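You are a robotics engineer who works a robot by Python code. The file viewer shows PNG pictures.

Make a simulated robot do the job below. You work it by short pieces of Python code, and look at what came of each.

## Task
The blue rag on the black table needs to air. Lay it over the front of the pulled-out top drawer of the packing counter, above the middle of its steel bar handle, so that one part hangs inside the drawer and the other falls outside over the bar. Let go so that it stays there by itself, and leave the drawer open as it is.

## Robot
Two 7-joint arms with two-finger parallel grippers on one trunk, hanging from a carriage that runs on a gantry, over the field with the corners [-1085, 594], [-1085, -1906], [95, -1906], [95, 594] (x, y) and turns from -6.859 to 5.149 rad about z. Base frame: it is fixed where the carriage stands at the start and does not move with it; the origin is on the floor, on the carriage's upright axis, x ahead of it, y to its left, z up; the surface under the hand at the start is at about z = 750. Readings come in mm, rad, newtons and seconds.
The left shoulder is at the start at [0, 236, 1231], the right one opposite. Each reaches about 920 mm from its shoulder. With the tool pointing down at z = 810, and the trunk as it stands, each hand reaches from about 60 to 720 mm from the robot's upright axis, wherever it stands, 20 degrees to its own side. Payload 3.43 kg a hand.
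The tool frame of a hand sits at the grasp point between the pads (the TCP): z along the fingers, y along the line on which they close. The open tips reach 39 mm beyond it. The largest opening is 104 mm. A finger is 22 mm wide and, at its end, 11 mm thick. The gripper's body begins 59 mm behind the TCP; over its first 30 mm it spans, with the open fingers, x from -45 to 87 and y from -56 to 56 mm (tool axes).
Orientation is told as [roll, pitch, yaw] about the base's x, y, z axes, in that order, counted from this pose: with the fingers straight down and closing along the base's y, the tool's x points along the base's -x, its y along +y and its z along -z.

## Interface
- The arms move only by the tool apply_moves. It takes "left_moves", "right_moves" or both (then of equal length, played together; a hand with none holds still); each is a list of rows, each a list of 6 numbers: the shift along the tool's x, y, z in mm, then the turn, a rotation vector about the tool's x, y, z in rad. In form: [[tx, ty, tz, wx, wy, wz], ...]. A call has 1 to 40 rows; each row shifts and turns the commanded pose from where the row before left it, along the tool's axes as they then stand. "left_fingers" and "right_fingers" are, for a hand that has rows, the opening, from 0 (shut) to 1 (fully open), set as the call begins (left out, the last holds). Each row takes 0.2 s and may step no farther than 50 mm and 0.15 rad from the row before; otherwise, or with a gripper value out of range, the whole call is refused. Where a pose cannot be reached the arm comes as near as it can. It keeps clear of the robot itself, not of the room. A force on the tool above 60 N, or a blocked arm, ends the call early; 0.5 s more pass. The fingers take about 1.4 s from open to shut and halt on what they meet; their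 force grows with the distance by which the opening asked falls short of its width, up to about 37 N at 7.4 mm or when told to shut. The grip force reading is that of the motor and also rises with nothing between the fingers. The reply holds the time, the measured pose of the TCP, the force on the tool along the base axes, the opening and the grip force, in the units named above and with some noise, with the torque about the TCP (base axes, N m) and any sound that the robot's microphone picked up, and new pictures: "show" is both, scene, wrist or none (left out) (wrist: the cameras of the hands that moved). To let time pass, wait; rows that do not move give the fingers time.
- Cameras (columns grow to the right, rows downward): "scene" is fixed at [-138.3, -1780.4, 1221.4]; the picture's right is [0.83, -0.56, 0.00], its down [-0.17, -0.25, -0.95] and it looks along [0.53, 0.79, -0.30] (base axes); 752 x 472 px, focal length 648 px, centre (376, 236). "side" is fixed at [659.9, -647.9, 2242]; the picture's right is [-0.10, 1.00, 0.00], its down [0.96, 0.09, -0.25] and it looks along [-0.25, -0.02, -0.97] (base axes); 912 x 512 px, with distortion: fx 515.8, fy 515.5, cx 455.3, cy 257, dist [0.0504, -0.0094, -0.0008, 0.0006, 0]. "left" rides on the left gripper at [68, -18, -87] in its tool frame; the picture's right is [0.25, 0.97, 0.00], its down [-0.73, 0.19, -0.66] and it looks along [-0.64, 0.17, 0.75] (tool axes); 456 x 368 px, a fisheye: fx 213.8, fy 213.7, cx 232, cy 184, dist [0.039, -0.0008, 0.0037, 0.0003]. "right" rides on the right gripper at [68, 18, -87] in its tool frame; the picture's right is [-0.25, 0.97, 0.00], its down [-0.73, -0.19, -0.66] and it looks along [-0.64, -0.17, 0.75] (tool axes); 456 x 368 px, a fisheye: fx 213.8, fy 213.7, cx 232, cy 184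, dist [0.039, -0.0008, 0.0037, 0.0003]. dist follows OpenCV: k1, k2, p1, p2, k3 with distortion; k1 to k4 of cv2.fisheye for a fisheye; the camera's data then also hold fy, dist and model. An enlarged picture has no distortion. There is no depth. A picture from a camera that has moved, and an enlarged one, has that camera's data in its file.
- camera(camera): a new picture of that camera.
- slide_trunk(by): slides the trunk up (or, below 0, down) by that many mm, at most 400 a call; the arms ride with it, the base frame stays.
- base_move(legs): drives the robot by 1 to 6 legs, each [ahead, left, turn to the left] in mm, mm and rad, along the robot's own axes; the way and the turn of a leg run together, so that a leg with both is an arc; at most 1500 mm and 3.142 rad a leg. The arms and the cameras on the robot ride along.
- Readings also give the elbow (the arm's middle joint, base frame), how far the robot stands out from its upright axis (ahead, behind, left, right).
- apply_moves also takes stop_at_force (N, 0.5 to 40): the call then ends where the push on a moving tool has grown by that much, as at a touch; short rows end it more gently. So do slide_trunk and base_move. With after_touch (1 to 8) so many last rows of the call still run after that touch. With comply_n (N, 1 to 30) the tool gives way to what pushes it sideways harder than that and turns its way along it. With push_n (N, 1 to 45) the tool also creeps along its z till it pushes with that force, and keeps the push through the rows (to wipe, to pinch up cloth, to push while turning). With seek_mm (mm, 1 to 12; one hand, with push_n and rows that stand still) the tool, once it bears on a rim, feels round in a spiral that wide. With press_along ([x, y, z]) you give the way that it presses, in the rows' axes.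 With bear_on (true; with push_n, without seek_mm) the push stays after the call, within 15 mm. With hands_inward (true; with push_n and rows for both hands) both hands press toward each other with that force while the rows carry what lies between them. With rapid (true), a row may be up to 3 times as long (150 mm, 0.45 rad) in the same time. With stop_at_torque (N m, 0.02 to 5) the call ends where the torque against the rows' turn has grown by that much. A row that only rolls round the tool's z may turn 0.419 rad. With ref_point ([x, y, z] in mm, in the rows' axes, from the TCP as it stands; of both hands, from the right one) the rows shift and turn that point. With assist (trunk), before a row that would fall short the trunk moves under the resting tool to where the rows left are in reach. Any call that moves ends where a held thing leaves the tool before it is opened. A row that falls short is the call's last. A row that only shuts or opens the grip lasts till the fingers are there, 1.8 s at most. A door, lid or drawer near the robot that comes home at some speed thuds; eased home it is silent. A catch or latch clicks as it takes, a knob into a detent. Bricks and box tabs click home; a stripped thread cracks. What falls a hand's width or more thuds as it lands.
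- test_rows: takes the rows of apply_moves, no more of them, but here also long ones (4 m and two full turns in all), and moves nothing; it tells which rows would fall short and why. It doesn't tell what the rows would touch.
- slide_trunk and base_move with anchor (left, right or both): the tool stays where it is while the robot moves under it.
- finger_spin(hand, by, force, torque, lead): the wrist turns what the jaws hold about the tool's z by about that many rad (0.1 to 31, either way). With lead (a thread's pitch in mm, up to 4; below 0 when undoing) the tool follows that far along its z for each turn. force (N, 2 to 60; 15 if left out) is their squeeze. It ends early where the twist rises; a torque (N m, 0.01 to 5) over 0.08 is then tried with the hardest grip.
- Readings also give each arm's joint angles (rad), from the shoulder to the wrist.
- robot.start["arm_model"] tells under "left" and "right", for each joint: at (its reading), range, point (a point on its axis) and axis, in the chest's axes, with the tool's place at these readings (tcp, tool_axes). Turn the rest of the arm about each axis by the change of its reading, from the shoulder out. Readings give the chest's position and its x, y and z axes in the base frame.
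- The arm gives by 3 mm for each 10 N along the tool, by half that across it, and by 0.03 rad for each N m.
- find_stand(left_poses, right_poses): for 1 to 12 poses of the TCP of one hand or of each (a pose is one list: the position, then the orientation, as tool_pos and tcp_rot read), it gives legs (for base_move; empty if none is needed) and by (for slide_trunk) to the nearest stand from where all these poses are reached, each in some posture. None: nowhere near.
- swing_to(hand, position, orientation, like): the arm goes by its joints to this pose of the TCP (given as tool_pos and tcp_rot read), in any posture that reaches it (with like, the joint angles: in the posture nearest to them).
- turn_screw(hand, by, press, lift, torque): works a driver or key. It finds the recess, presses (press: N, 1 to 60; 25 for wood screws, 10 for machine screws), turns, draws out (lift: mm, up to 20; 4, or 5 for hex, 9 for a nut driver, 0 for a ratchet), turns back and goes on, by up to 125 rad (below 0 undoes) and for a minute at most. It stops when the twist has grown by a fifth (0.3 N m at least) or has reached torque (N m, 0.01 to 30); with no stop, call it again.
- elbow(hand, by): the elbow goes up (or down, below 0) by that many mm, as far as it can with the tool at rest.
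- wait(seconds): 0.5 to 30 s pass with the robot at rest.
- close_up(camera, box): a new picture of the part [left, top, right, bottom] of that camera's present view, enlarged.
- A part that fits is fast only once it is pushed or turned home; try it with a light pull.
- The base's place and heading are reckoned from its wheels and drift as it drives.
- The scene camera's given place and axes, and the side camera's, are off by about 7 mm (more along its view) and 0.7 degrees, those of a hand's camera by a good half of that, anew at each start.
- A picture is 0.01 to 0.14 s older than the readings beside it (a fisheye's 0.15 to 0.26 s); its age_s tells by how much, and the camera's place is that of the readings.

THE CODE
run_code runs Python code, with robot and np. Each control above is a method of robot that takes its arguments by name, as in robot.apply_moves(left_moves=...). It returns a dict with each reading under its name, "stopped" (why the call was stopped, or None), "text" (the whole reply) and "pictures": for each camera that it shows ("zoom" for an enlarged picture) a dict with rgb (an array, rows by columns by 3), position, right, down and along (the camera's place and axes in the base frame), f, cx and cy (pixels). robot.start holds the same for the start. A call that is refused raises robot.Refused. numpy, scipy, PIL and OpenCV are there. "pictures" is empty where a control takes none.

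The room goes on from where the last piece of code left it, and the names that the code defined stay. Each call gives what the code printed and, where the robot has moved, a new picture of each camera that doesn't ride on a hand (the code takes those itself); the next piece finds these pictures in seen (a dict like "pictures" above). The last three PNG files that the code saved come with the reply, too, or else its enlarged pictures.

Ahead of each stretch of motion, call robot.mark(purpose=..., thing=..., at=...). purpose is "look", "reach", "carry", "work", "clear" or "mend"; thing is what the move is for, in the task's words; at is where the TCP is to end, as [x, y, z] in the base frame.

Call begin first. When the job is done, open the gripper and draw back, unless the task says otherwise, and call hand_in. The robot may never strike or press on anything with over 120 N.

Request:
begin()

```text
The code runs in /workdir/runs/start0.
time_s: 0.0
left_tool_pos: [508.1, 268.3, 934.5]
left_tcp_rot: [0.0, -0.001, 0.0]
left_wrist_force: [-0.4, -0.9, 0.2]
left_moment: [-0.01, 0.01, 0.02]
left_grip_width: 104.0
left_gripper_force: 0.0
left_joint angles: [0.063, 0.038, 0.908, 1.114, 1.847, 2.861, 1.784]
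left_elbow: [156.1, 247.2, 1005.0]
right_tool_pos: [398.4, -61.8, 988.8]
right_tcp_rot: [0.002, -0.002, -0.001]
right_wrist_force: [0.5, -0.6, -0.3]
right_moment: [-0.03, 0.01, -0.01]
right_grip_width: 103.7
right_gripper_force: 0.1
right_joint angles: [-0.412, -0.504, 1.66, 0.909, 1.847, 2.861, 2.26]
right_elbow: [78.5, -200.3, 1058.2]
trunk travel left (down, up): [-244.0, 396.0]
robot x, y, heading: [1.4, 1.8, -0.0]
stands out: [564.0, 157.0, 334.0, 343.0]
chest position: [-0.8, -0.0, 1230.1]
chest axes: [[1.0, 0.0, 0.0], [0.0, 1.0, 0.0], [0.0, 0.0, 1.0]]
at 0 s; pictures: scene, side
```

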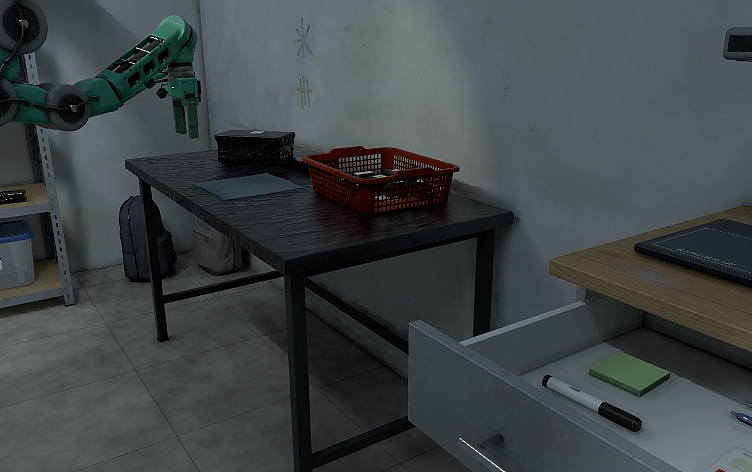

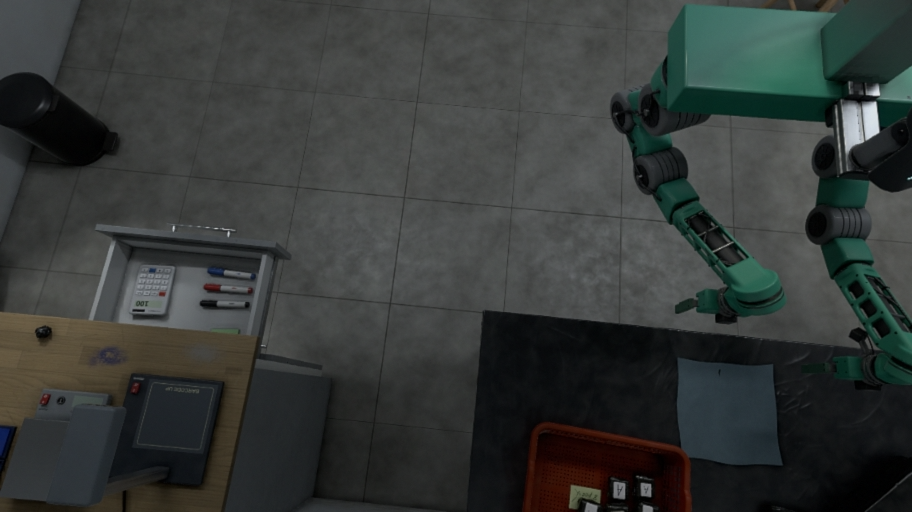

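```python
import json
print(robot.start.keys())
print(robot.start['arm_model'])
for k,v in robot.start['pictures'].items():
    print(k,{a:(b if a!='rgb' else b.shape) for a,b in v.items()})
from PIL import Image
z1=robot.close_up(camera='side',box=[650,330,810,490])
z2=robot.close_up(camera='side',box=[80,190,310,370])
z3=robot.close_up(camera='scene',box=[170,140,330,230])
for i,z in enumerate([z1,z2,z3]):
    p=z['pictures']['zoom']; print({a:(b if a!='rgb' else b.shape) for a,b in p.items()})
    Image.fromarray(p['rgb']).save(f'z{i}.png')
```

```text
dict_keys(['stopped', 'text', 'time_s', 'left_tool_pos', 'left_tcp_rot', 'left_wrist_force', 'left_moment', 'left_grip_width', 'left_gripper_force', 'left_joint angles', 'left_elbow', 'right_tool_pos', 'right_tcp_rot', 'right_wrist_force', 'right_moment', 'right_grip_width', 'right_gripper_force', 'right_joint angles', 'right_elbow', 'trunk travel left (down, up)', 'robot x, y, heading', 'stands out', 'chest position', 'chest axes', 'pictures', 'arm_model'])
{'left': {'at': [0.06283, 0.03875, 0.90827, 1.11335, 1.84691, 2.8599, 1.7839], 'range': [[-1.8675, 1.8675], [-1.15192, 2.16421], [-0.45379, 1.65806], [0.03491, 2.56563], [-2.86234, 2.86234], [-2.86234, 2.86234], [-3.00197, 3.00197]], 'point': [[0.0, 235.9, 102.8], [0.0, 235.9, 0.0], [6.2, 236.3, -161.6], [159.1, 245.9, -225.6], [282.9, 253.7, -202.0], [508.4, 267.9, -81.6], [508.4, 267.9, -151.6]], 'axis': [[0.0, 0.0, 1.0], [0.0629, -0.998, 0.0], [0.0629, -0.998, 0.0], [0.0629, -0.998, 0.0], [-0.8808, -0.0555, -0.4702], [-0.8464, 0.1832, 0.5001], [-0.0001, 0.0, 1.0]], 'slides': [False, False, False, False, False, False, False], 'tcp': [508.4, 267.9, -296.1], 'tool_axes': [[-1.0, 0.0001, -0.0001], [0.0001, 1.0, 0.0], [0.0001, 0.0, -1.0]]}, 'right': {'at': [-0.41225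, -0.50457, 1.65998, 0.90932, 1.84708, 2.8599, 2.2595], 'range': [[-1.8675, 1.8675], [-1.15192, 2.16421], [-0.45379, 1.65806], [0.03491, 2.56563], [-2.86234, 2.86234], [-2.86234, 2.86234], [-3.00197, 3.00197]], 'point': [[0.0, -235.9, 102.8], [0.0, -235.9, 0.0], [-71.6, -267.2, -141.5], [77.8, -201.9, -172.4], [191.3, -152.2, -148.3], [397.9, -61.9, -26.9], [398.2, -61.8, -96.9]], 'axis': [[0.0, 0.0, -1.0], [0.4007, -0.9162, 0.0], [0.4007, -0.9162, 0.0], [0.4007, -0.9162, 0.0], [0.8067, 0.3528, 0.4741], [0.6707, 0.5511, -0.4964], [0.0041, 0.0019, -1.0]], 'slides': [False, False, False, False, False, False, False], 'tcp': [398.8, -61.5, -241.4], 'tool_axes': [[-1.0, 0.0002, -0.0041], [0.0002, 1.0, 0.0019], [0.0041, 0.0019, -1.0]]}}
scene {'position': array([ -138.3, -1780.4,  1221.4]), 'right': array([ 0.8312, -0.5559,  0.    ]), 'down': array([-0.1666, -0.2491, -0.9541]), 'along': array([ 0.5304,  0.7931, -0.2996]), 'f': 648.4, 'cx': 376.0, 'cy': 236.0, 'age_s': 0.108, 'rgb': (472, 752, 3)}
right {'position': array([ 330. ,  -43.4, 1075. ]), 'right': array([0.2523, 0.9676, 0.0034]), 'down': array([ 0.7266, -0.1917,  0.6598]), 'along': array([ 0.6391, -0.164 , -0.7514]), 'f': 213.8, 'cx': 232.0, 'cy': 184.0, 'fy': 213.7, 'dist': array([ 0.039 , -0.0008,  0.0037,  0.0003]), 'model': 'fisheye', 'age_s': 0.231, 'rgb': (368, 456, 3)}
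left {'position': array([ 439.2,  249.3, 1022.9]), 'right': array([-0.2527,  0.9675,  0.001 ]), 'down': array([0.73  , 0.1898, 0.6566]), 'along': array([ 0.6351,  0.1667, -0.7543]), 'f': 213.8, 'cx': 232.0, 'cy': 184.0, 'fy': 213.7, 'dist': array([ 0.039 , -0.0008,  0.0037,  0.0003]), 'model': 'fisheye', 'age_s': 0.216, 'rgb': (368, 456, 3)}
side {'position': array([ 659.9, -647.9, 2242. ]), 'right': array([-0.0958,  0.9954,  0.    ]), 'down': array([ 0.9646,  0.0929, -0.2469]), 'along': array([-0.2458, -0.0237, -0.969 ]), 'f': 515.8, 'cx': 455.3, 'cy': 257.0, 'fy': 515.5, 'dist': array([ 0.0504, -0.0094, -0.0008,  0.0006,  0.    ]), 'model': 'radial', 'age_s': 0.127, 'rgb': (512, 912, 3)}
{'position': array([ 659.9, -647.9, 2242. ]), 'right': array([-0.0958,  0.9954,  0.    ]), 'down': array([ 0.9646,  0.0929, -0.2469]), 'along': array([-0.2458, -0.0237, -0.969 ]), 'f': 1677.0, 'cx': -419.5, 'cy': -233.1, 'age_s': 0.127, 'rgb': (514, 912, 3)}
{'position': array([ 659.9, -647.9, 2242. ]), 'right': array([-0.0958,  0.9954,  0.    ]), 'down': array([ 0.9646,  0.0929, -0.2469]), 'along': array([-0.2458, -0.0237, -0.969 ]), 'f': 1478.8, 'cx': 1189.6, 'cy': 191.2, 'age_s': 0.127, 'rgb': (514, 912, 3)}
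{'position': array([ -138.3, -1780.4,  1221.4]), 'right': array([ 0.8312, -0.5559,  0.    ]), 'down': array([-0.1666, -0.2491, -0.9541]), 'along': array([ 0.5304,  0.7931, -0.2996]), 'f': 3047.5, 'cx': 968.2, 'cy': 475.7, 'age_s': 0.108, 'rgb': (472, 752, 3)}
at 0 s; pictures: z0.png, z1.png, z2.png
```

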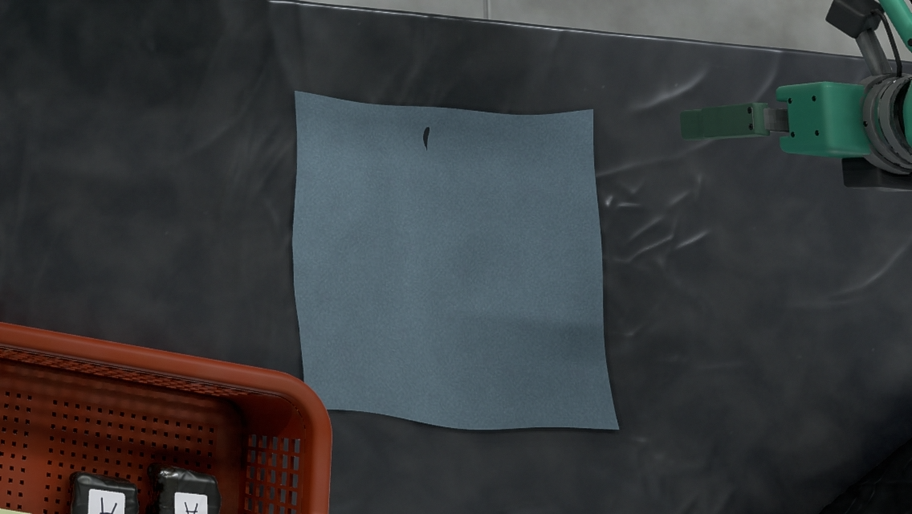

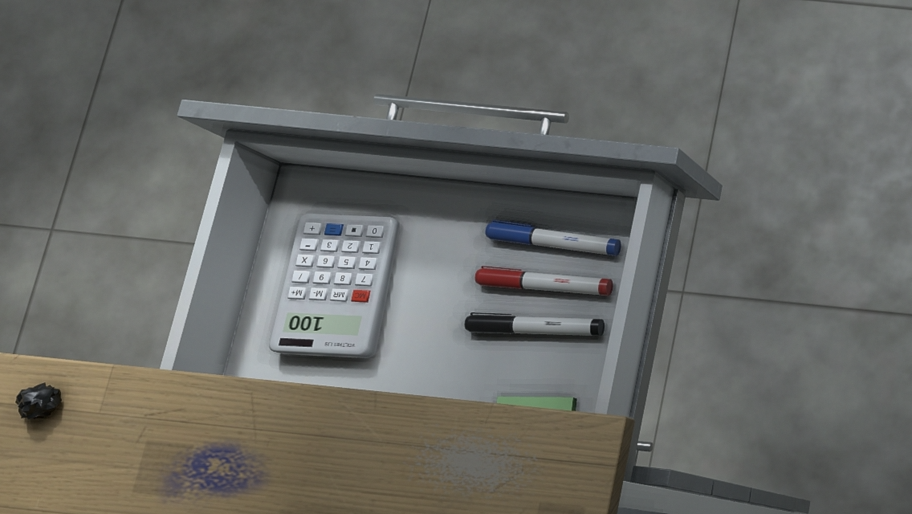

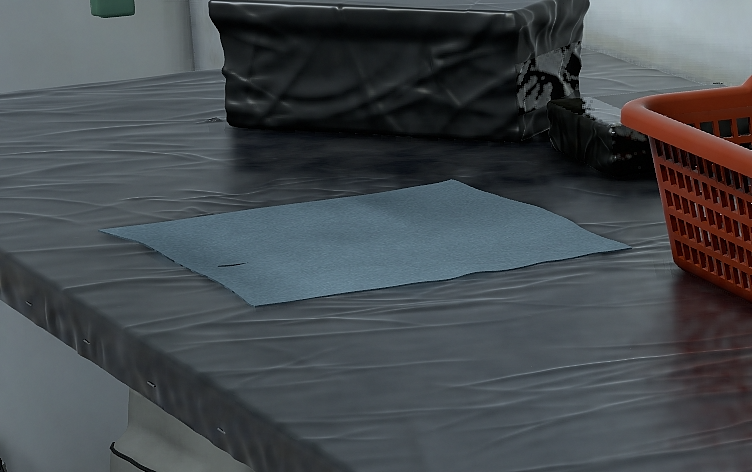

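```python
import cv2
np.set_printoptions(precision=1,suppress=True)
def ray(p,u,v):
    if p.get('model')=='fisheye':
        K=np.array([[p['f'],0,p['cx']],[0,p['fy'],p['cy']],[0,0,1]])
        x,y=cv2.fisheye.undistortPoints(np.array([[[u,v]]],float),K,np.array(p['dist'],float))[0,0]
    elif p.get('model')=='radial':
        K=np.array([[p['f'],0,p['cx']],[0,p['fy'],p['cy']],[0,0,1]])
        x,y=cv2.undistortPoints(np.array([[[u,v]]],float),K,np.array(p['dist'],float))[0,0]
    else:
        x=(u-p['cx'])/p['f'];y=(v-p['cy'])/p['f']
    d=p['along']+x*p['right']+y*p['down']
    return np.array(p['position'],float),d/np.linalg.norm(d)
def onz(p,u,v,z):
    o,d=ray(p,u,v); return o+d*(z-o[2])/d[2]
def tri(*rs):
    A=np.zeros((3,3));b=np.zeros(3)
    for o,d in rs:
        M=np.eye(3)-np.outer(d,d);A+=M;b+=M@o
    x=np.linalg.solve(A,b)
    return x,[round(float(np.linalg.norm(np.cross(x-o,d))),1) for o,d in rs]
def proj(p,X):
    X=np.array(X,float)-p['position']; c=np.array([X@p['right'],X@p['down'],X@p['along']])
    if p.get('model')=='fisheye':
        r=np.hypot(c[0],c[1]);th=np.arctan2(r,c[2]);k=p['dist'];td=th*(1+k[0]*th**2+k[1]*th**4+k[2]*th**6+k[3]*th**8)
        return np.array([p['cx']+p['f']*td*c[0]/r,p['cy']+p['fy']*td*c[1]/r])
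    x,y=c[0]/c[2],c[1]/c[2]
    if p.get('model')=='radial':
        k1,k2,p1,p2,k3=p['dist'];r2=x*x+y*y;f=1+k1*r2+k2*r2*r2+k3*r2**3
        x,y=x*f+2*p1*x*y+p2*(r2+2*x*x),y*f+p1*(r2+2*y*y)+2*p2*x*y
    return np.array([p['cx']+p['f']*x,p['cy']+p.get('fy',p['f'])*y])
P1,P2,P3=[z['pictures']['zoom'] for z in (z1,z2,z3)]
for a,b in [((295,91),(255,306)),((594,110),(100,230)),((619,430),(452,180)),((426,138),(231,265))]:
    print(tri(ray(P1,*a),ray(P3,*b)), onz(P1,*a,750), onz(P3,*b,750))
print(onz(P3,634,247,750))
z4=robot.close_up(camera='scene',box=[390,290,690,472]);P4=z4['pictures']['zoom']
Image.fromarray(P4['rgb']).save('z4.png')
Image.fromarray(robot.start['pictures']['right']['rgb']).resize((912,736)).save('r0.png')
Image.fromarray(robot.start['pictures']['left']['rgb']).resize((912,736)).save('l0.png')
```

```text
(array([509.4, -36. , 760.8]), [5.0, 5.0]) [512.9 -34.  750. ] [521.8  11.8 750. ]
(array([500.2, 222.5, 760.2]), [5.6, 5.6]) [504.3 225.6 750. ] [511.7 276.3 750. ]
(array([761.1, 227.3, 763.9]), [5.2, 5.2]) [766.6 232.6 750. ] [785.7 295.  750. ]
(array([537.8,  77.1, 760. ]), [5.9, 5.9]) [542.4  79.  750. ] [549.4 125.9 750. ]
[795.7  24.1 750. ]
at 0 s; pictures: z4.png, r0.png, l0.png
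```

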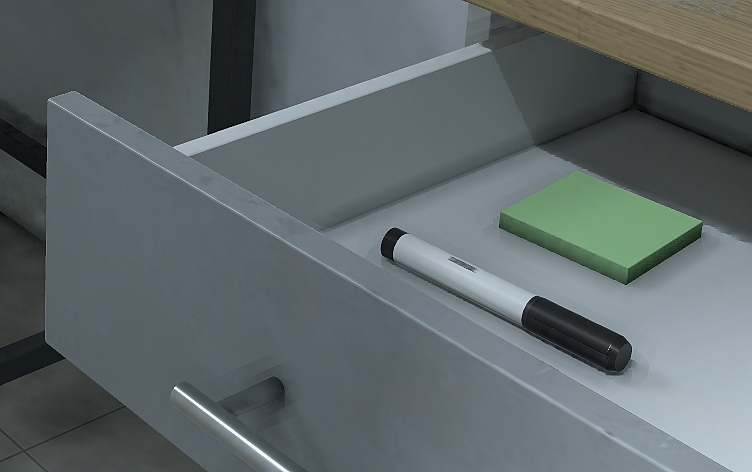

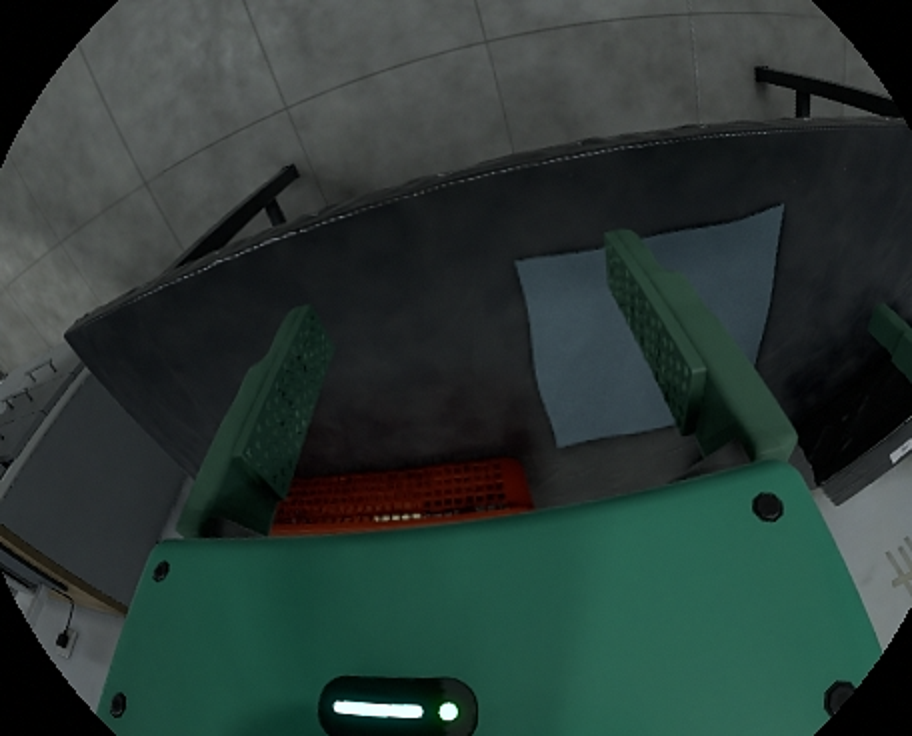

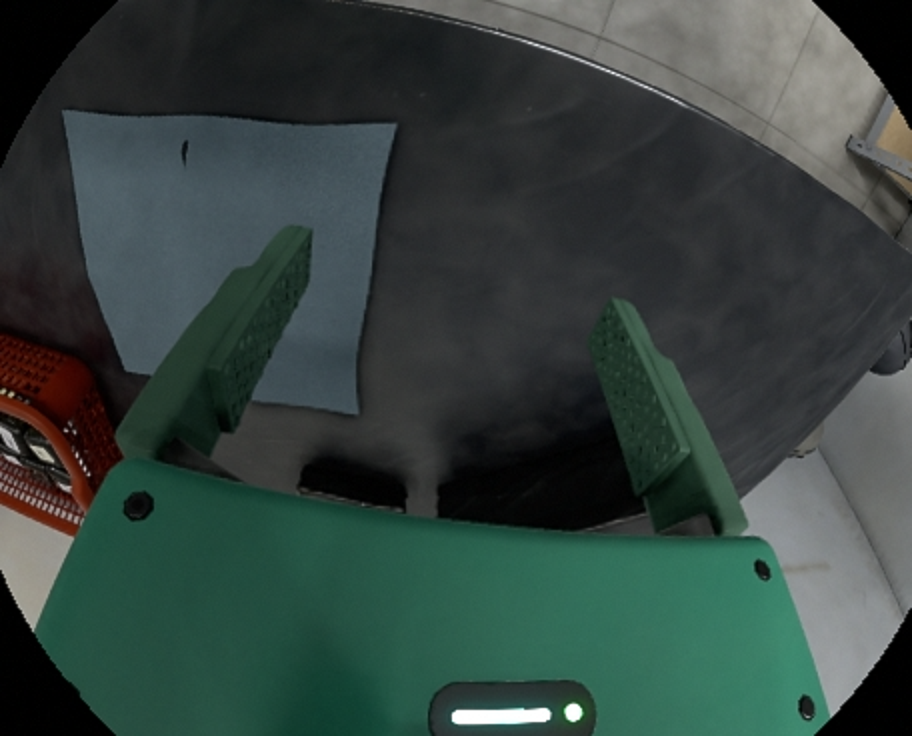

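```python
PR=robot.start['pictures']['right'];PL=robot.start['pictures']['left']
h=lambda u,v:((u+.5)/2-.5,(v+.5)/2-.5)
for a,b in [((516,261),(63,111)),((783,205),(397,123)),((557,447),(126,371))]:
    print(tri(ray(PR,*h(*a)),ray(PL,*h(*b))), onz(PR,*h(*a),751),onz(PL,*h(*b),751))
print(onz(PL,*h(358,414),751))
print('drawer')
for n,a,b in [('front top corner outer',(679,149),(48,98)),('front top corner inner',(676,165),(76,91)),('bar end',(567,117),(178,394)),('black marker end',(603,327),(386,241)),('cap end',(466,322),(624,354)),('post-it corner',(575,397),(500,212)),('post',(545,133),(276,391)),('front bottom corner outer',(722,184),(46,341))]:
    print(n,tri(ray(P2,*a),ray(P4,*b)))
PS=robot.start['pictures']['scene'];PD=robot.start['pictures']['side']
print('counter corner',tri(ray(P2,628,417),ray(PS,550,260)))
print('table corner',tri(ray(PD,483,311),ray(PS,285,261)), onz(PR,*h(66,334),750))
```

```text
(array([500.1, -41.6, 749.8]), [0.5, 0.5]) [500.  -41.8 751. ] [499.4 -40.  751. ]
(array([491.1, 218.7, 743.3]), [1.9, 1.9]) [489.2 212.3 751. ] [487.9 220.2 751. ]
(array([765.2, -35.9, 747.1]), [0.1, 0.1]) [760.1 -36.  751. ] [760.5 -31.9 751. ]
[749.2 225.8 751. ]
drawer
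front top corner outer (array([  316.7, -1176.2,   868.3]), [0.1, 0.1])
front top corner inner (array([  333.3, -1176.7,   868.1]), [0.6, 0.6])
bar end (array([  276.7, -1325.2,   795.4]), [1.0, 1.0])
black marker end (array([  484.1, -1257.1,   771.4]), [1.5, 1.5])
cap end (array([  493.4, -1395.2,   773.7]), [3.0, 3.0])
post-it corner (array([  556.9, -1271.8,   773.1]), [3.1, 3.1])
post (array([  302.3, -1347.7,   799.7]), [8.8, 8.8])
front bottom corner outer (array([  315.7, -1178.4,   727.7]), [0.5, 0.5])
counter corner (array([  579. , -1167.4,   898.4]), [3.0, 3.0])
table corner (array([ 431.3, -586.6,  753.7]), [4.8, 4.8]) [ 423.9 -581.2  750. ]
at 0 s; pictures: none, as the robot has not moved
```

```python
for n,a,z in [('front outer R',(679,149),868),('front inner R',(676,165),868),('front outer L',(182,100),868),('front inner L',(178,115),868),('bar R',(567,117),795),('bar L',(375,99),795),('postR',(546,120),795),('postL',(393,105),795),('counter edge R',(628,417),898),('counter edge L',(0,353),898),('side wall L',(231,141),850),('side wall R',(645,183),850),('floor corner L',(281,163),763),('floor corner R',(637,197),763),('blue marker',(487,231),772),('blue marker',(620,246),772),('calc',(305,214),778),('calc',(397,218),778)]:
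    print(n,onz(P2,*a,z))
z5=robot.close_up(camera='side',box=[150,205,260,275]);P5=z5['pictures']['zoom']
Image.fromarray(P5['rgb']).save('z5.png')
z6=robot.close_up(camera='left',box=[20,40,220,220]);P6=z6['pictures']['zoom']
Image.fromarray(P6['rgb']).save('z6.png')
print(robot.start['text'])
```

```text
front outer R [  316.7 -1176.4   868. ]
front inner R [  332.8 -1176.4   868. ]
front outer L [  314.1 -1667.3   868. ]
front inner L [  329.5 -1667.2   868. ]
bar R [  275.9 -1324.7   795. ]
bar L [  275.7 -1524.7   795. ]
postR [  281.1 -1345.4   795. ]
postL [  280.3 -1504.8   795. ]
counter edge R [  577.  -1165.3   898. ]
counter edge L [  574.6 -1746.7   898. ]
side wall L [  346.3 -1621.8   850. ]
side wall R [  349.4 -1210.1   850. ]
floor corner L [  345. -1625.   763.]
floor corner R [  345.5 -1250.6   763. ]
blue marker [  397.2 -1392.4   772. ]
blue marker [  399.7 -1254.5   772. ]
calc [  398.6 -1577.5   778. ]
calc [  393.8 -1483.4   778. ]
time_s: 0.0
left_tool_pos: [508.1, 268.3, 934.5]
left_tcp_rot: [0.0, -0.001, 0.0]
left_wrist_force: [-0.4, -0.9, 0.2]
left_moment: [-0.01, 0.01, 0.02]
left_grip_width: 104.0
left_gripper_force: 0.0
left_joint angles: [0.063, 0.038, 0.908, 1.114, 1.847, 2.861, 1.784]
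left_elbow: [156.1, 247.2, 1005.0]
right_tool_pos: [398.4, -61.8, 988.8]
right_tcp_rot: [0.002, -0.002, -0.001]
right_wrist_force: [0.5, -0.6, -0.3]
right_moment: [-0.03, 0.01, -0.01]
right_grip_width: 103.7
right_gripper_force: 0.1
right_joint angles: [-0.412, -0.504, 1.66, 0.909, 1.847, 2.861, 2.26]
right_elbow: [78.5, -200.3, 1058.2]
trunk travel left (down, up): [-244.0, 396.0]
robot x, y, heading: [1.4, 1.8, -0.0]
stands out: [564.0, 157.0, 334.0, 343.0]
chest position: [-0.8, -0.0, 1230.1]
chest axes: [[1.0, 0.0, 0.0], [0.0, 1.0, 0.0], [0.0, 0.0, 1.0]]
at 0 s; pictures: z5.png, z6.png
```

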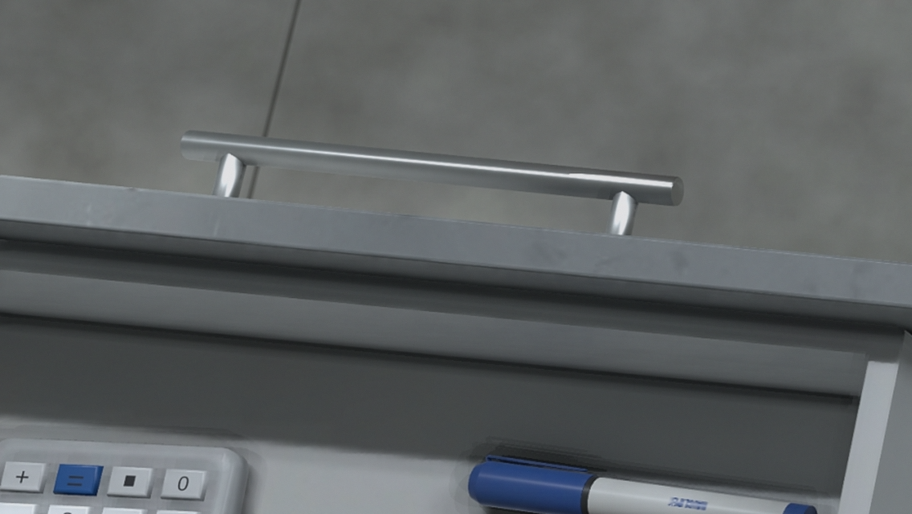

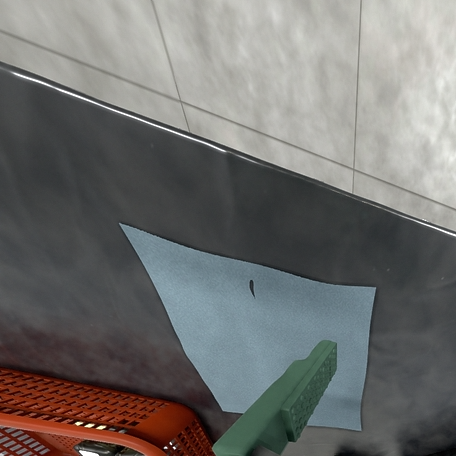

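```python
from scipy.spatial.transform import Rotation as Rot, Slerp
R0=np.diag([-1.,1,-1])
def RM(rpy): return Rot.from_euler('xyz',rpy).as_matrix()@R0
def meas(r,hd): return np.array(r[hd+'_tool_pos'],float),RM(r[hd+'_tcp_rot'])
def rows_from(start,poses):
    p,R=start;out=[]
    for q,S in poses:
        out.append(list(map(float,R.T@(q-p)))+list(map(float,Rot.from_matrix(R.T@S).as_rotvec())))
        p,R=q,S
    return out
def ease(n,a=0.25):
    t=np.linspace(0,1,1001);v=np.minimum(1,np.minimum(t,1-t)/a+0.15);s=np.cumsum(v);s=(s-s[0])/(s[-1]-s[0])
    return np.interp(np.arange(1,n+1)/n,t,s)
def line(start,end,n,e=True):
    sl=Slerp([0,1],Rot.from_matrix([start[1],end[1]]))
    ss=ease(n) if e else np.arange(1,n+1)/n
    return [(start[0]+(end[0]-start[0])*s,sl(min(s,1)).as_matrix()) for s in ss]
def show(r):
    for k in ['stopped','time_s','left_tool_pos','left_tcp_rot','left_wrist_force','left_grip_width','left_gripper_force','right_tool_pos','right_tcp_rot','right_wrist_force','right_grip_width','right_gripper_force','robot x, y, heading','chest position']:
        print(k,r.get(k))
cmd={'left':(np.array([508.3,268.1,934.3]),RM([0,0,0])),'right':meas(robot.start,'right')}
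# near edge of the rag as the side camera sees it, shifted onto the hand cameras' corners
off=np.array([499.7,-41,751])-onz(P1,295,91,751)
for uv in [(295,91),(322,96),(350,101),(400,105),(450,107),(500,113),(540,115),(567,113),(594,110),(296,130),(594,150)]:
    print(uv,onz(P1,*uv,751)+off)
yaw=0.035
goalL=(np.array([528,194,840.]),RM([0,0,-np.pi/2+yaw]));goalR=(np.array([535,-17,840.]),RM([0,0,np.pi/2+yaw]))
pl=line(cmd['left'],goalL,15);pr=line(cmd['right'],goalR,15)
rl=rows_from(cmd['left'],pl);rr=rows_from(cmd['right'],pr)
print(np.abs(np.array(rl)).max(0)*100,np.abs(np.array(rr)).max(0)*100)
t=robot.test_rows(left_moves=rl+[[0,0,26,0,0,0]]*2,right_moves=rr+[[0,0,26,0,0,0]]*2)
print(t['text'])
```

```text
(295, 91) [499.7 -41.  751. ]
(322, 96) [501.8 -17.6 751. ]
(350, 101) [503.7   6.7 751. ]
(400, 105) [503.   50.1 751. ]
(450, 107) [500.5  93.5 751. ]
(500, 113) [501.5 136.7 751. ]
(540, 115) [499.9 171.3 751. ]
(567, 113) [496.  194.8 751. ]
(594, 110) [491.1 218.4 751. ]
(296, 130) [533.2 -40.4 751. ]
(594, 150) [525.5 216.6 751. ]
[617.3 554.7 767.3   0.    0.   12.5] [1166.9  942.6 1212.8    0.     0.    13.1]
every row is in reach
at 0 s; pictures: scene, side
```

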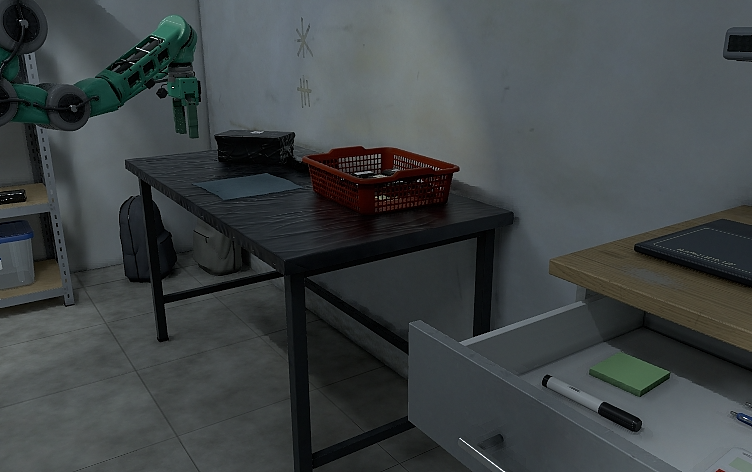

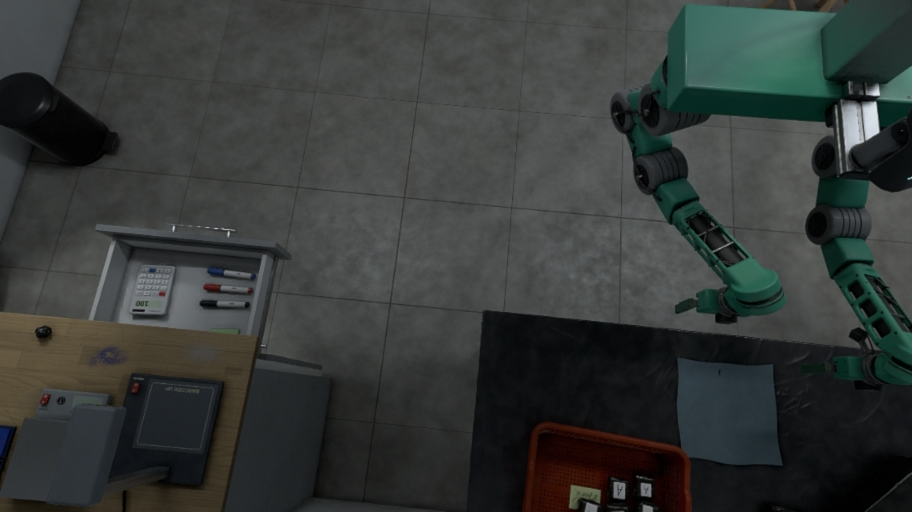

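```python
goalL=(np.array([529,194,825.]),RM([0,0,-np.pi/2+yaw]));goalR=(np.array([536,-17,825.]),RM([0,0,np.pi/2+yaw]))
pl=line(cmd['left'],goalL,14);pr=line(cmd['right'],goalR,14)
rl=rows_from(cmd['left'],pl);rr=rows_from(cmd['right'],pr)
robot.mark(purpose='reach',thing='blue rag',at=[536,-17,789])
r=robot.apply_moves(left_moves=rl,right_moves=rr,left_fingers=0.42,right_fingers=0.42,show='wrist')
cmd={'left':goalL,'right':goalR}
print(r['text'])
def up(p,name,k=2):
    im=Image.fromarray(p['rgb']);im.resize((im.width*k,im.height*k),Image.LANCZOS).save(name)
HL=robot.camera(camera='left')['pictures']['left'];HR=robot.camera(camera='right')['pictures']['right']
up(HL,'hl.png');up(HR,'hr.png')
```

```text
time_s: 3.9
left_tool_pos: [529.9, 193.4, 826.2]
left_tcp_rot: [0.0, 0.002, -1.538]
left_wrist_force: [-0.3, 0.3, -0.3]
left_moment: [0.01, 0.0, 0.01]
left_grip_width: 43.7
left_gripper_force: 0.1
left_joint angles: [-0.08, 0.072, 0.761, 0.969, 2.321, 2.262, 0.867]
left_elbow: [154.3, 221.3, 991.8]
right_tool_pos: [538.6, -14.3, 827.3]
right_tcp_rot: [0.002, 0.0, 1.608]
right_wrist_force: [1.0, -0.9, 0.8]
right_moment: [-0.02, 0.01, 0.02]
right_grip_width: 43.2
right_gripper_force: 0.0
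right_joint angles: [-0.389, 0.246, 0.915, 0.494, 2.459, 2.035, 1.243]
right_elbow: [188.9, -159.2, 1049.0]
left joints allow a turn about the tool's z of: [4.014, -2.094]
right joints allow a turn about the tool's z of: [1.745, -4.363]
trunk travel left (down, up): [-244.0, 396.0]
robot x, y, heading: [1.4, 1.8, -0.0]
stands out: [594.0, 94.0, 312.0, 328.0]
chest position: [0.7, -0.3, 1233.4]
chest axes: [[1.0, 0.0, 0.0001], [0.0, 1.0, 0.0], [-0.0001, 0.0, 1.0]]
at 4 s; pictures: scene, side, hl.png, hr.png
```

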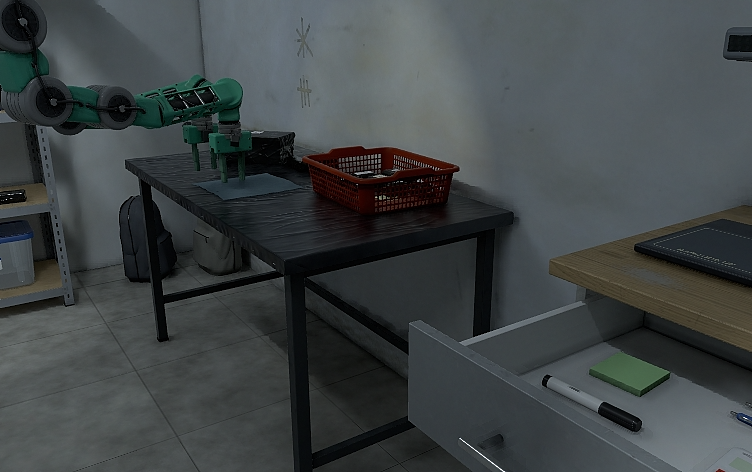

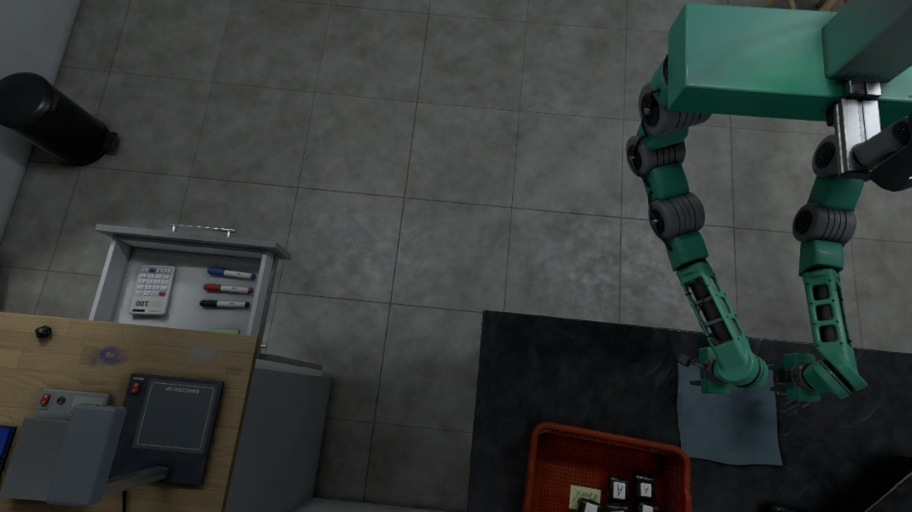

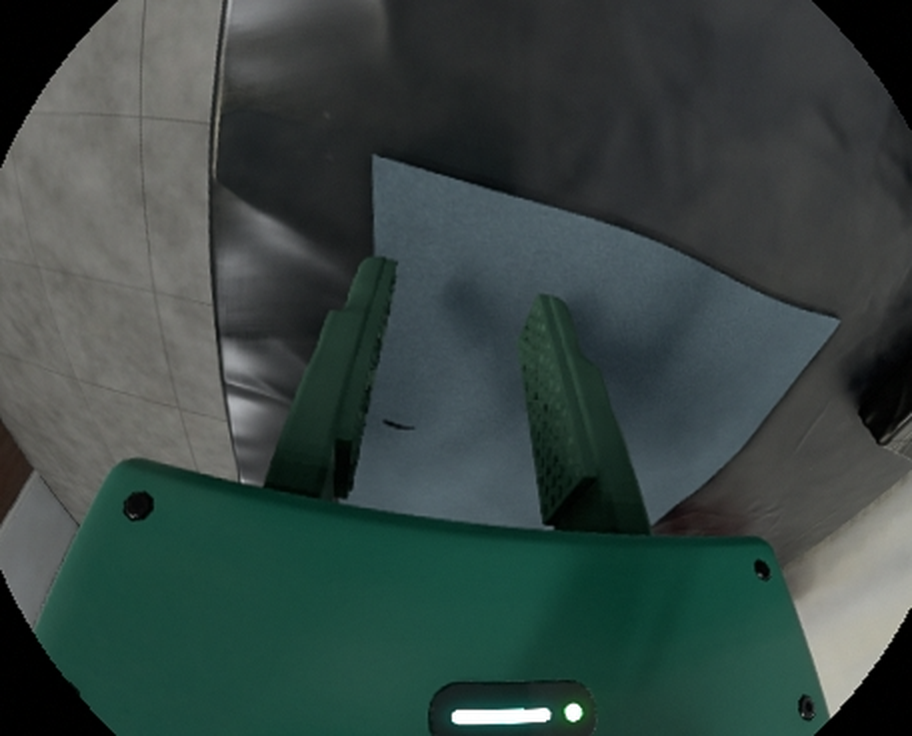

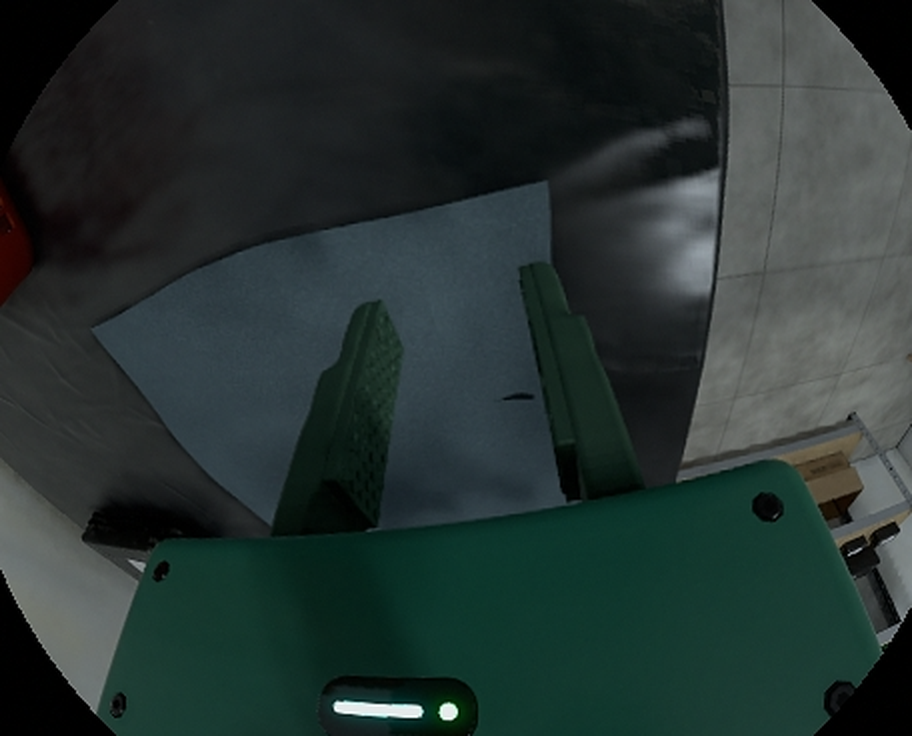

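```python
from PIL import ImageDraw
for n,p,pts in [('L',HL,[(373,154),(374,250),(500,191),(840,320),(398,426)]),('R',HR,[(547,181),(551,255),(420,208),(92,328),(518,397)])]:
    for uv in pts: print(n,uv,onz(p,*h(*uv),751))
print(tri(ray(HL,*h(398,426)),ray(HR,*h(518,397))))
for hd,p,name in [('left',HL,'hl.png'),('right',HR,'hr.png')]:
    q,R=meas(r,hd);im=Image.open(name).convert('RGB');d=ImageDraw.Draw(im)
    for dz,col in [(39,'red'),(q[2]-751,'yellow')]:
        for s in (-1,1):
            pts=[tuple((proj(p,q+R@np.array([x,s*y,dz]))+.5)*2-.5) for x,y in [(-11,21.8),(11,21.8),(11,32.8),(-11,32.8),(-11,21.8)]]
            d.line(pts,fill=col)
    im.save('o'+name)
```

```text
L (373, 154) [485.5 217.5 751. ]
L (374, 250) [493.5 177.4 751. ]
L (500, 191) [536.  216.1 751. ]
L (840, 320) [749.  223.7 751. ]
L (398, 426) [524.1  71.9 751. ]
R (547, 181) [501.1 -33.1 751. ]
R (551, 255) [503.4  -0.8 751. ]
R (420, 208) [551.6 -32.3 751. ]
R (92, 328) [761.1 -25.7 751. ]
R (518, 397) [528.9  79.  751. ]
(array([526.3,  75.5, 754.2]), [2.5, 2.5])
at 4 s; pictures: ohl.png, ohr.png
```

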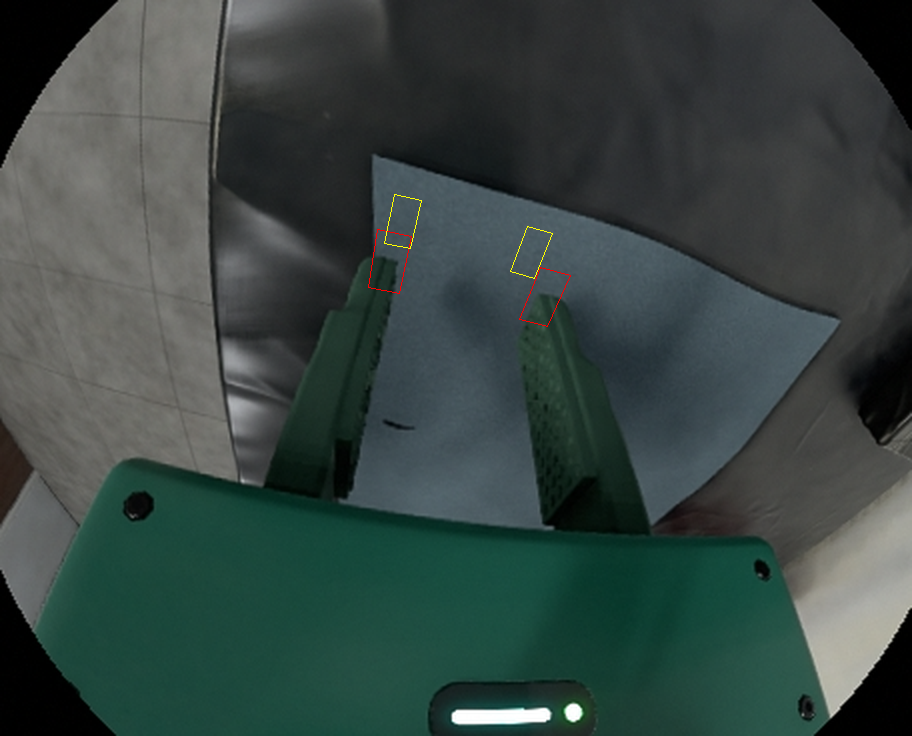

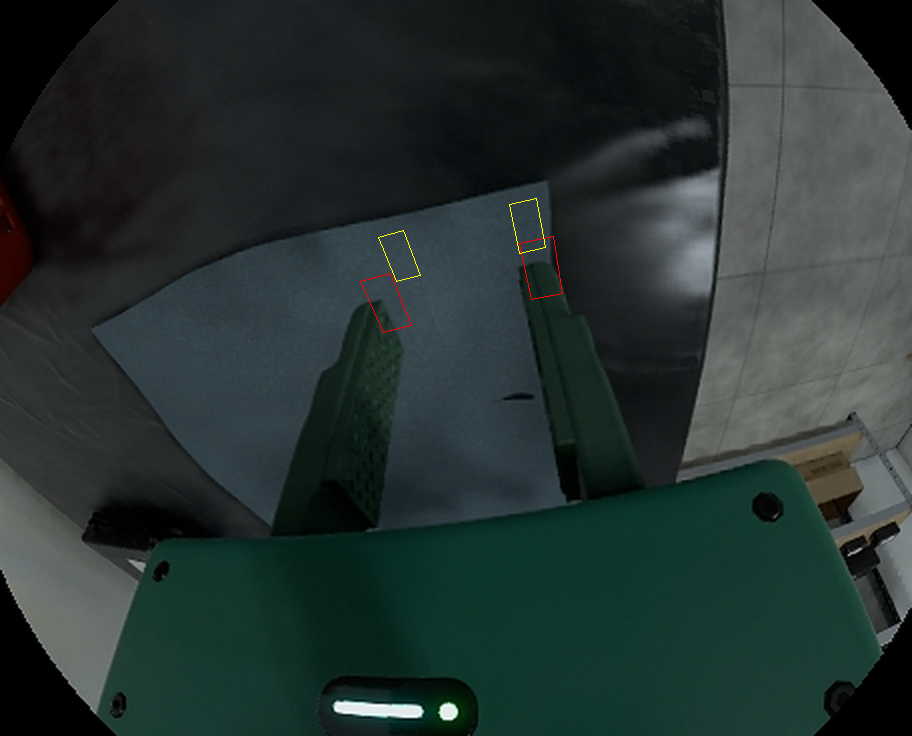

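```python
gL=(cmd['left'][0]+[-2,1,-42],cmd['left'][1]);gR=(cmd['right'][0]+[0,0,-43],cmd['right'][1])
rl=rows_from(cmd['left'],line(cmd['left'],gL,9,False));rr=rows_from(cmd['right'],line(cmd['right'],gR,9,False))
r=robot.apply_moves(left_moves=rl,right_moves=rr,stop_at_force=3)
print(r['text'])
```

```text
time_s: 6.2
left_tool_pos: [526.6, 194.7, 783.3]
left_tcp_rot: [-0.002, 0.002, -1.538]
left_wrist_force: [0.0, -1.0, -0.8]
left_moment: [-0.01, 0.0, -0.02]
left_grip_width: 43.7
left_gripper_force: 0.2
left_joint angles: [-0.08, 0.082, 0.67, 0.965, 2.403, 2.133, 0.948]
left_elbow: [146.5, 225.4, 980.6]
right_tool_pos: [537.2, -15.6, 782.1]
right_tcp_rot: [0.002, 0.001, 1.607]
right_wrist_force: [0.3, -0.3, 0.6]
right_moment: [-0.02, 0.03, 0.05]
right_grip_width: 43.2
right_gripper_force: 0.0
right_joint angles: [-0.389, 0.276, 0.801, 0.49, 2.524, 1.913, 1.306]
right_elbow: [186.2, -161.1, 1035.0]
left joints allow a turn about the tool's z of: [4.014, -2.094]
right joints allow a turn about the tool's z of: [1.745, -4.363]
trunk travel left (down, up): [-244.0, 396.0]
robot x, y, heading: [1.4, 1.8, -0.0]
stands out: [594.0, 94.0, 312.0, 328.0]
chest position: [0.7, -0.3, 1233.4]
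chest axes: [[1.0, 0.0, 0.0001], [0.0, 1.0, 0.0], [-0.0001, 0.0, 1.0]]
at 6 s; pictures: scene, side
```

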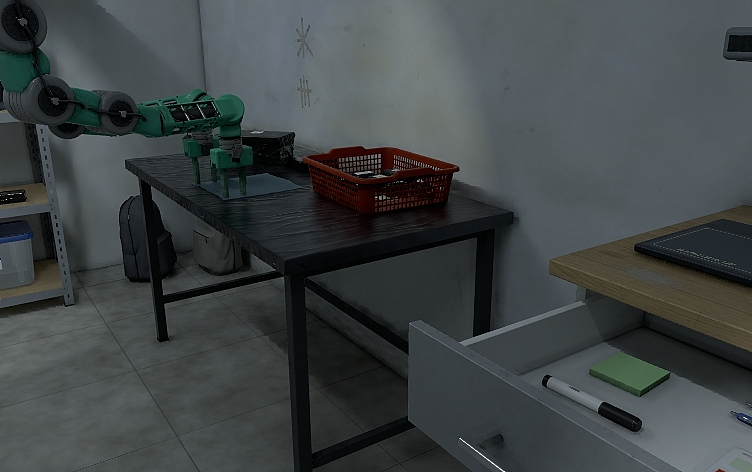

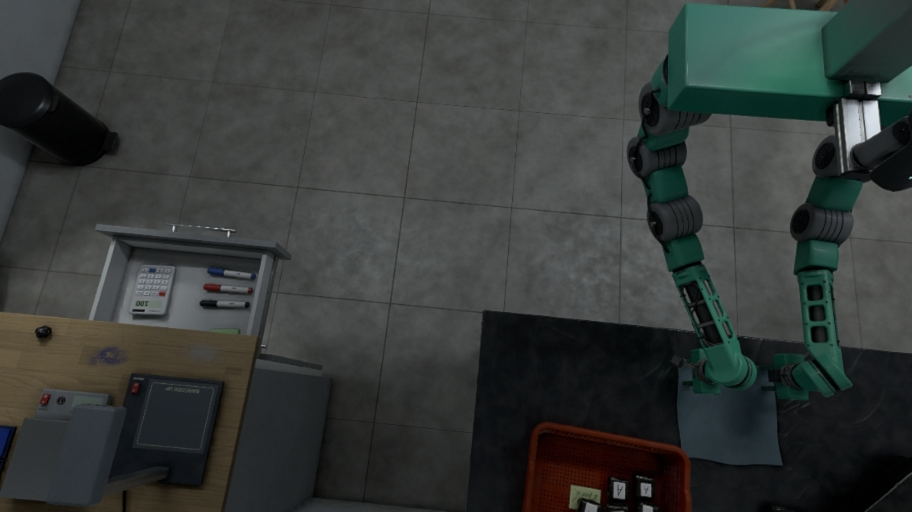

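```python
Z=[[0,0,0,0,0,0]]
r=robot.apply_moves(left_moves=Z*5,right_moves=Z*5,push_n=5)
print(r['text'])
HL=robot.camera(camera='left')['pictures']['left'];HR=robot.camera(camera='right')['pictures']['right']
up(HL,'hl.png');up(HR,'hr.png')
```

```text
time_s: 7.5
left_tool_pos: [529.5, 193.4, 779.4]
left_tcp_rot: [-0.002, 0.0, -1.538]
left_wrist_force: [1.1, 0.0, 4.6]
left_mean force: [-0.28, 0.05, 3.0]
left_moment: [-0.05, 0.03, 0.01]
left_grip_width: 43.7
left_gripper_force: 0.1
left_joint angles: [-0.08, 0.091, 0.658, 0.96, 2.412, 2.117, 0.956]
left_elbow: [151.5, 224.9, 982.3]
right_tool_pos: [538.9, -16.4, 779.8]
right_tcp_rot: [0.002, 0.001, 1.607]
right_wrist_force: [-1.0, 1.3, 5.5]
right_mean force: [-0.35, -0.04, 2.94]
right_moment: [-0.01, 0.07, -0.02]
right_grip_width: 42.6
right_gripper_force: 0.0
right_joint angles: [-0.389, 0.284, 0.791, 0.489, 2.529, 1.902, 1.311]
right_elbow: [189.8, -159.5, 1033.3]
left joints allow a turn about the tool's z of: [4.014, -2.094]
right joints allow a turn about the tool's z of: [1.745, -4.363]
trunk travel left (down, up): [-244.0, 396.0]
robot x, y, heading: [1.4, 1.8, -0.0]
stands out: [595.0, 94.0, 312.0, 328.0]
chest position: [1.1, -0.3, 1233.5]
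chest axes: [[1.0, 0.0, 0.0005], [0.0, 1.0, 0.0], [-0.0005, 0.0, 1.0]]
at 7 s; pictures: scene, side, hl.png, hr.png
```

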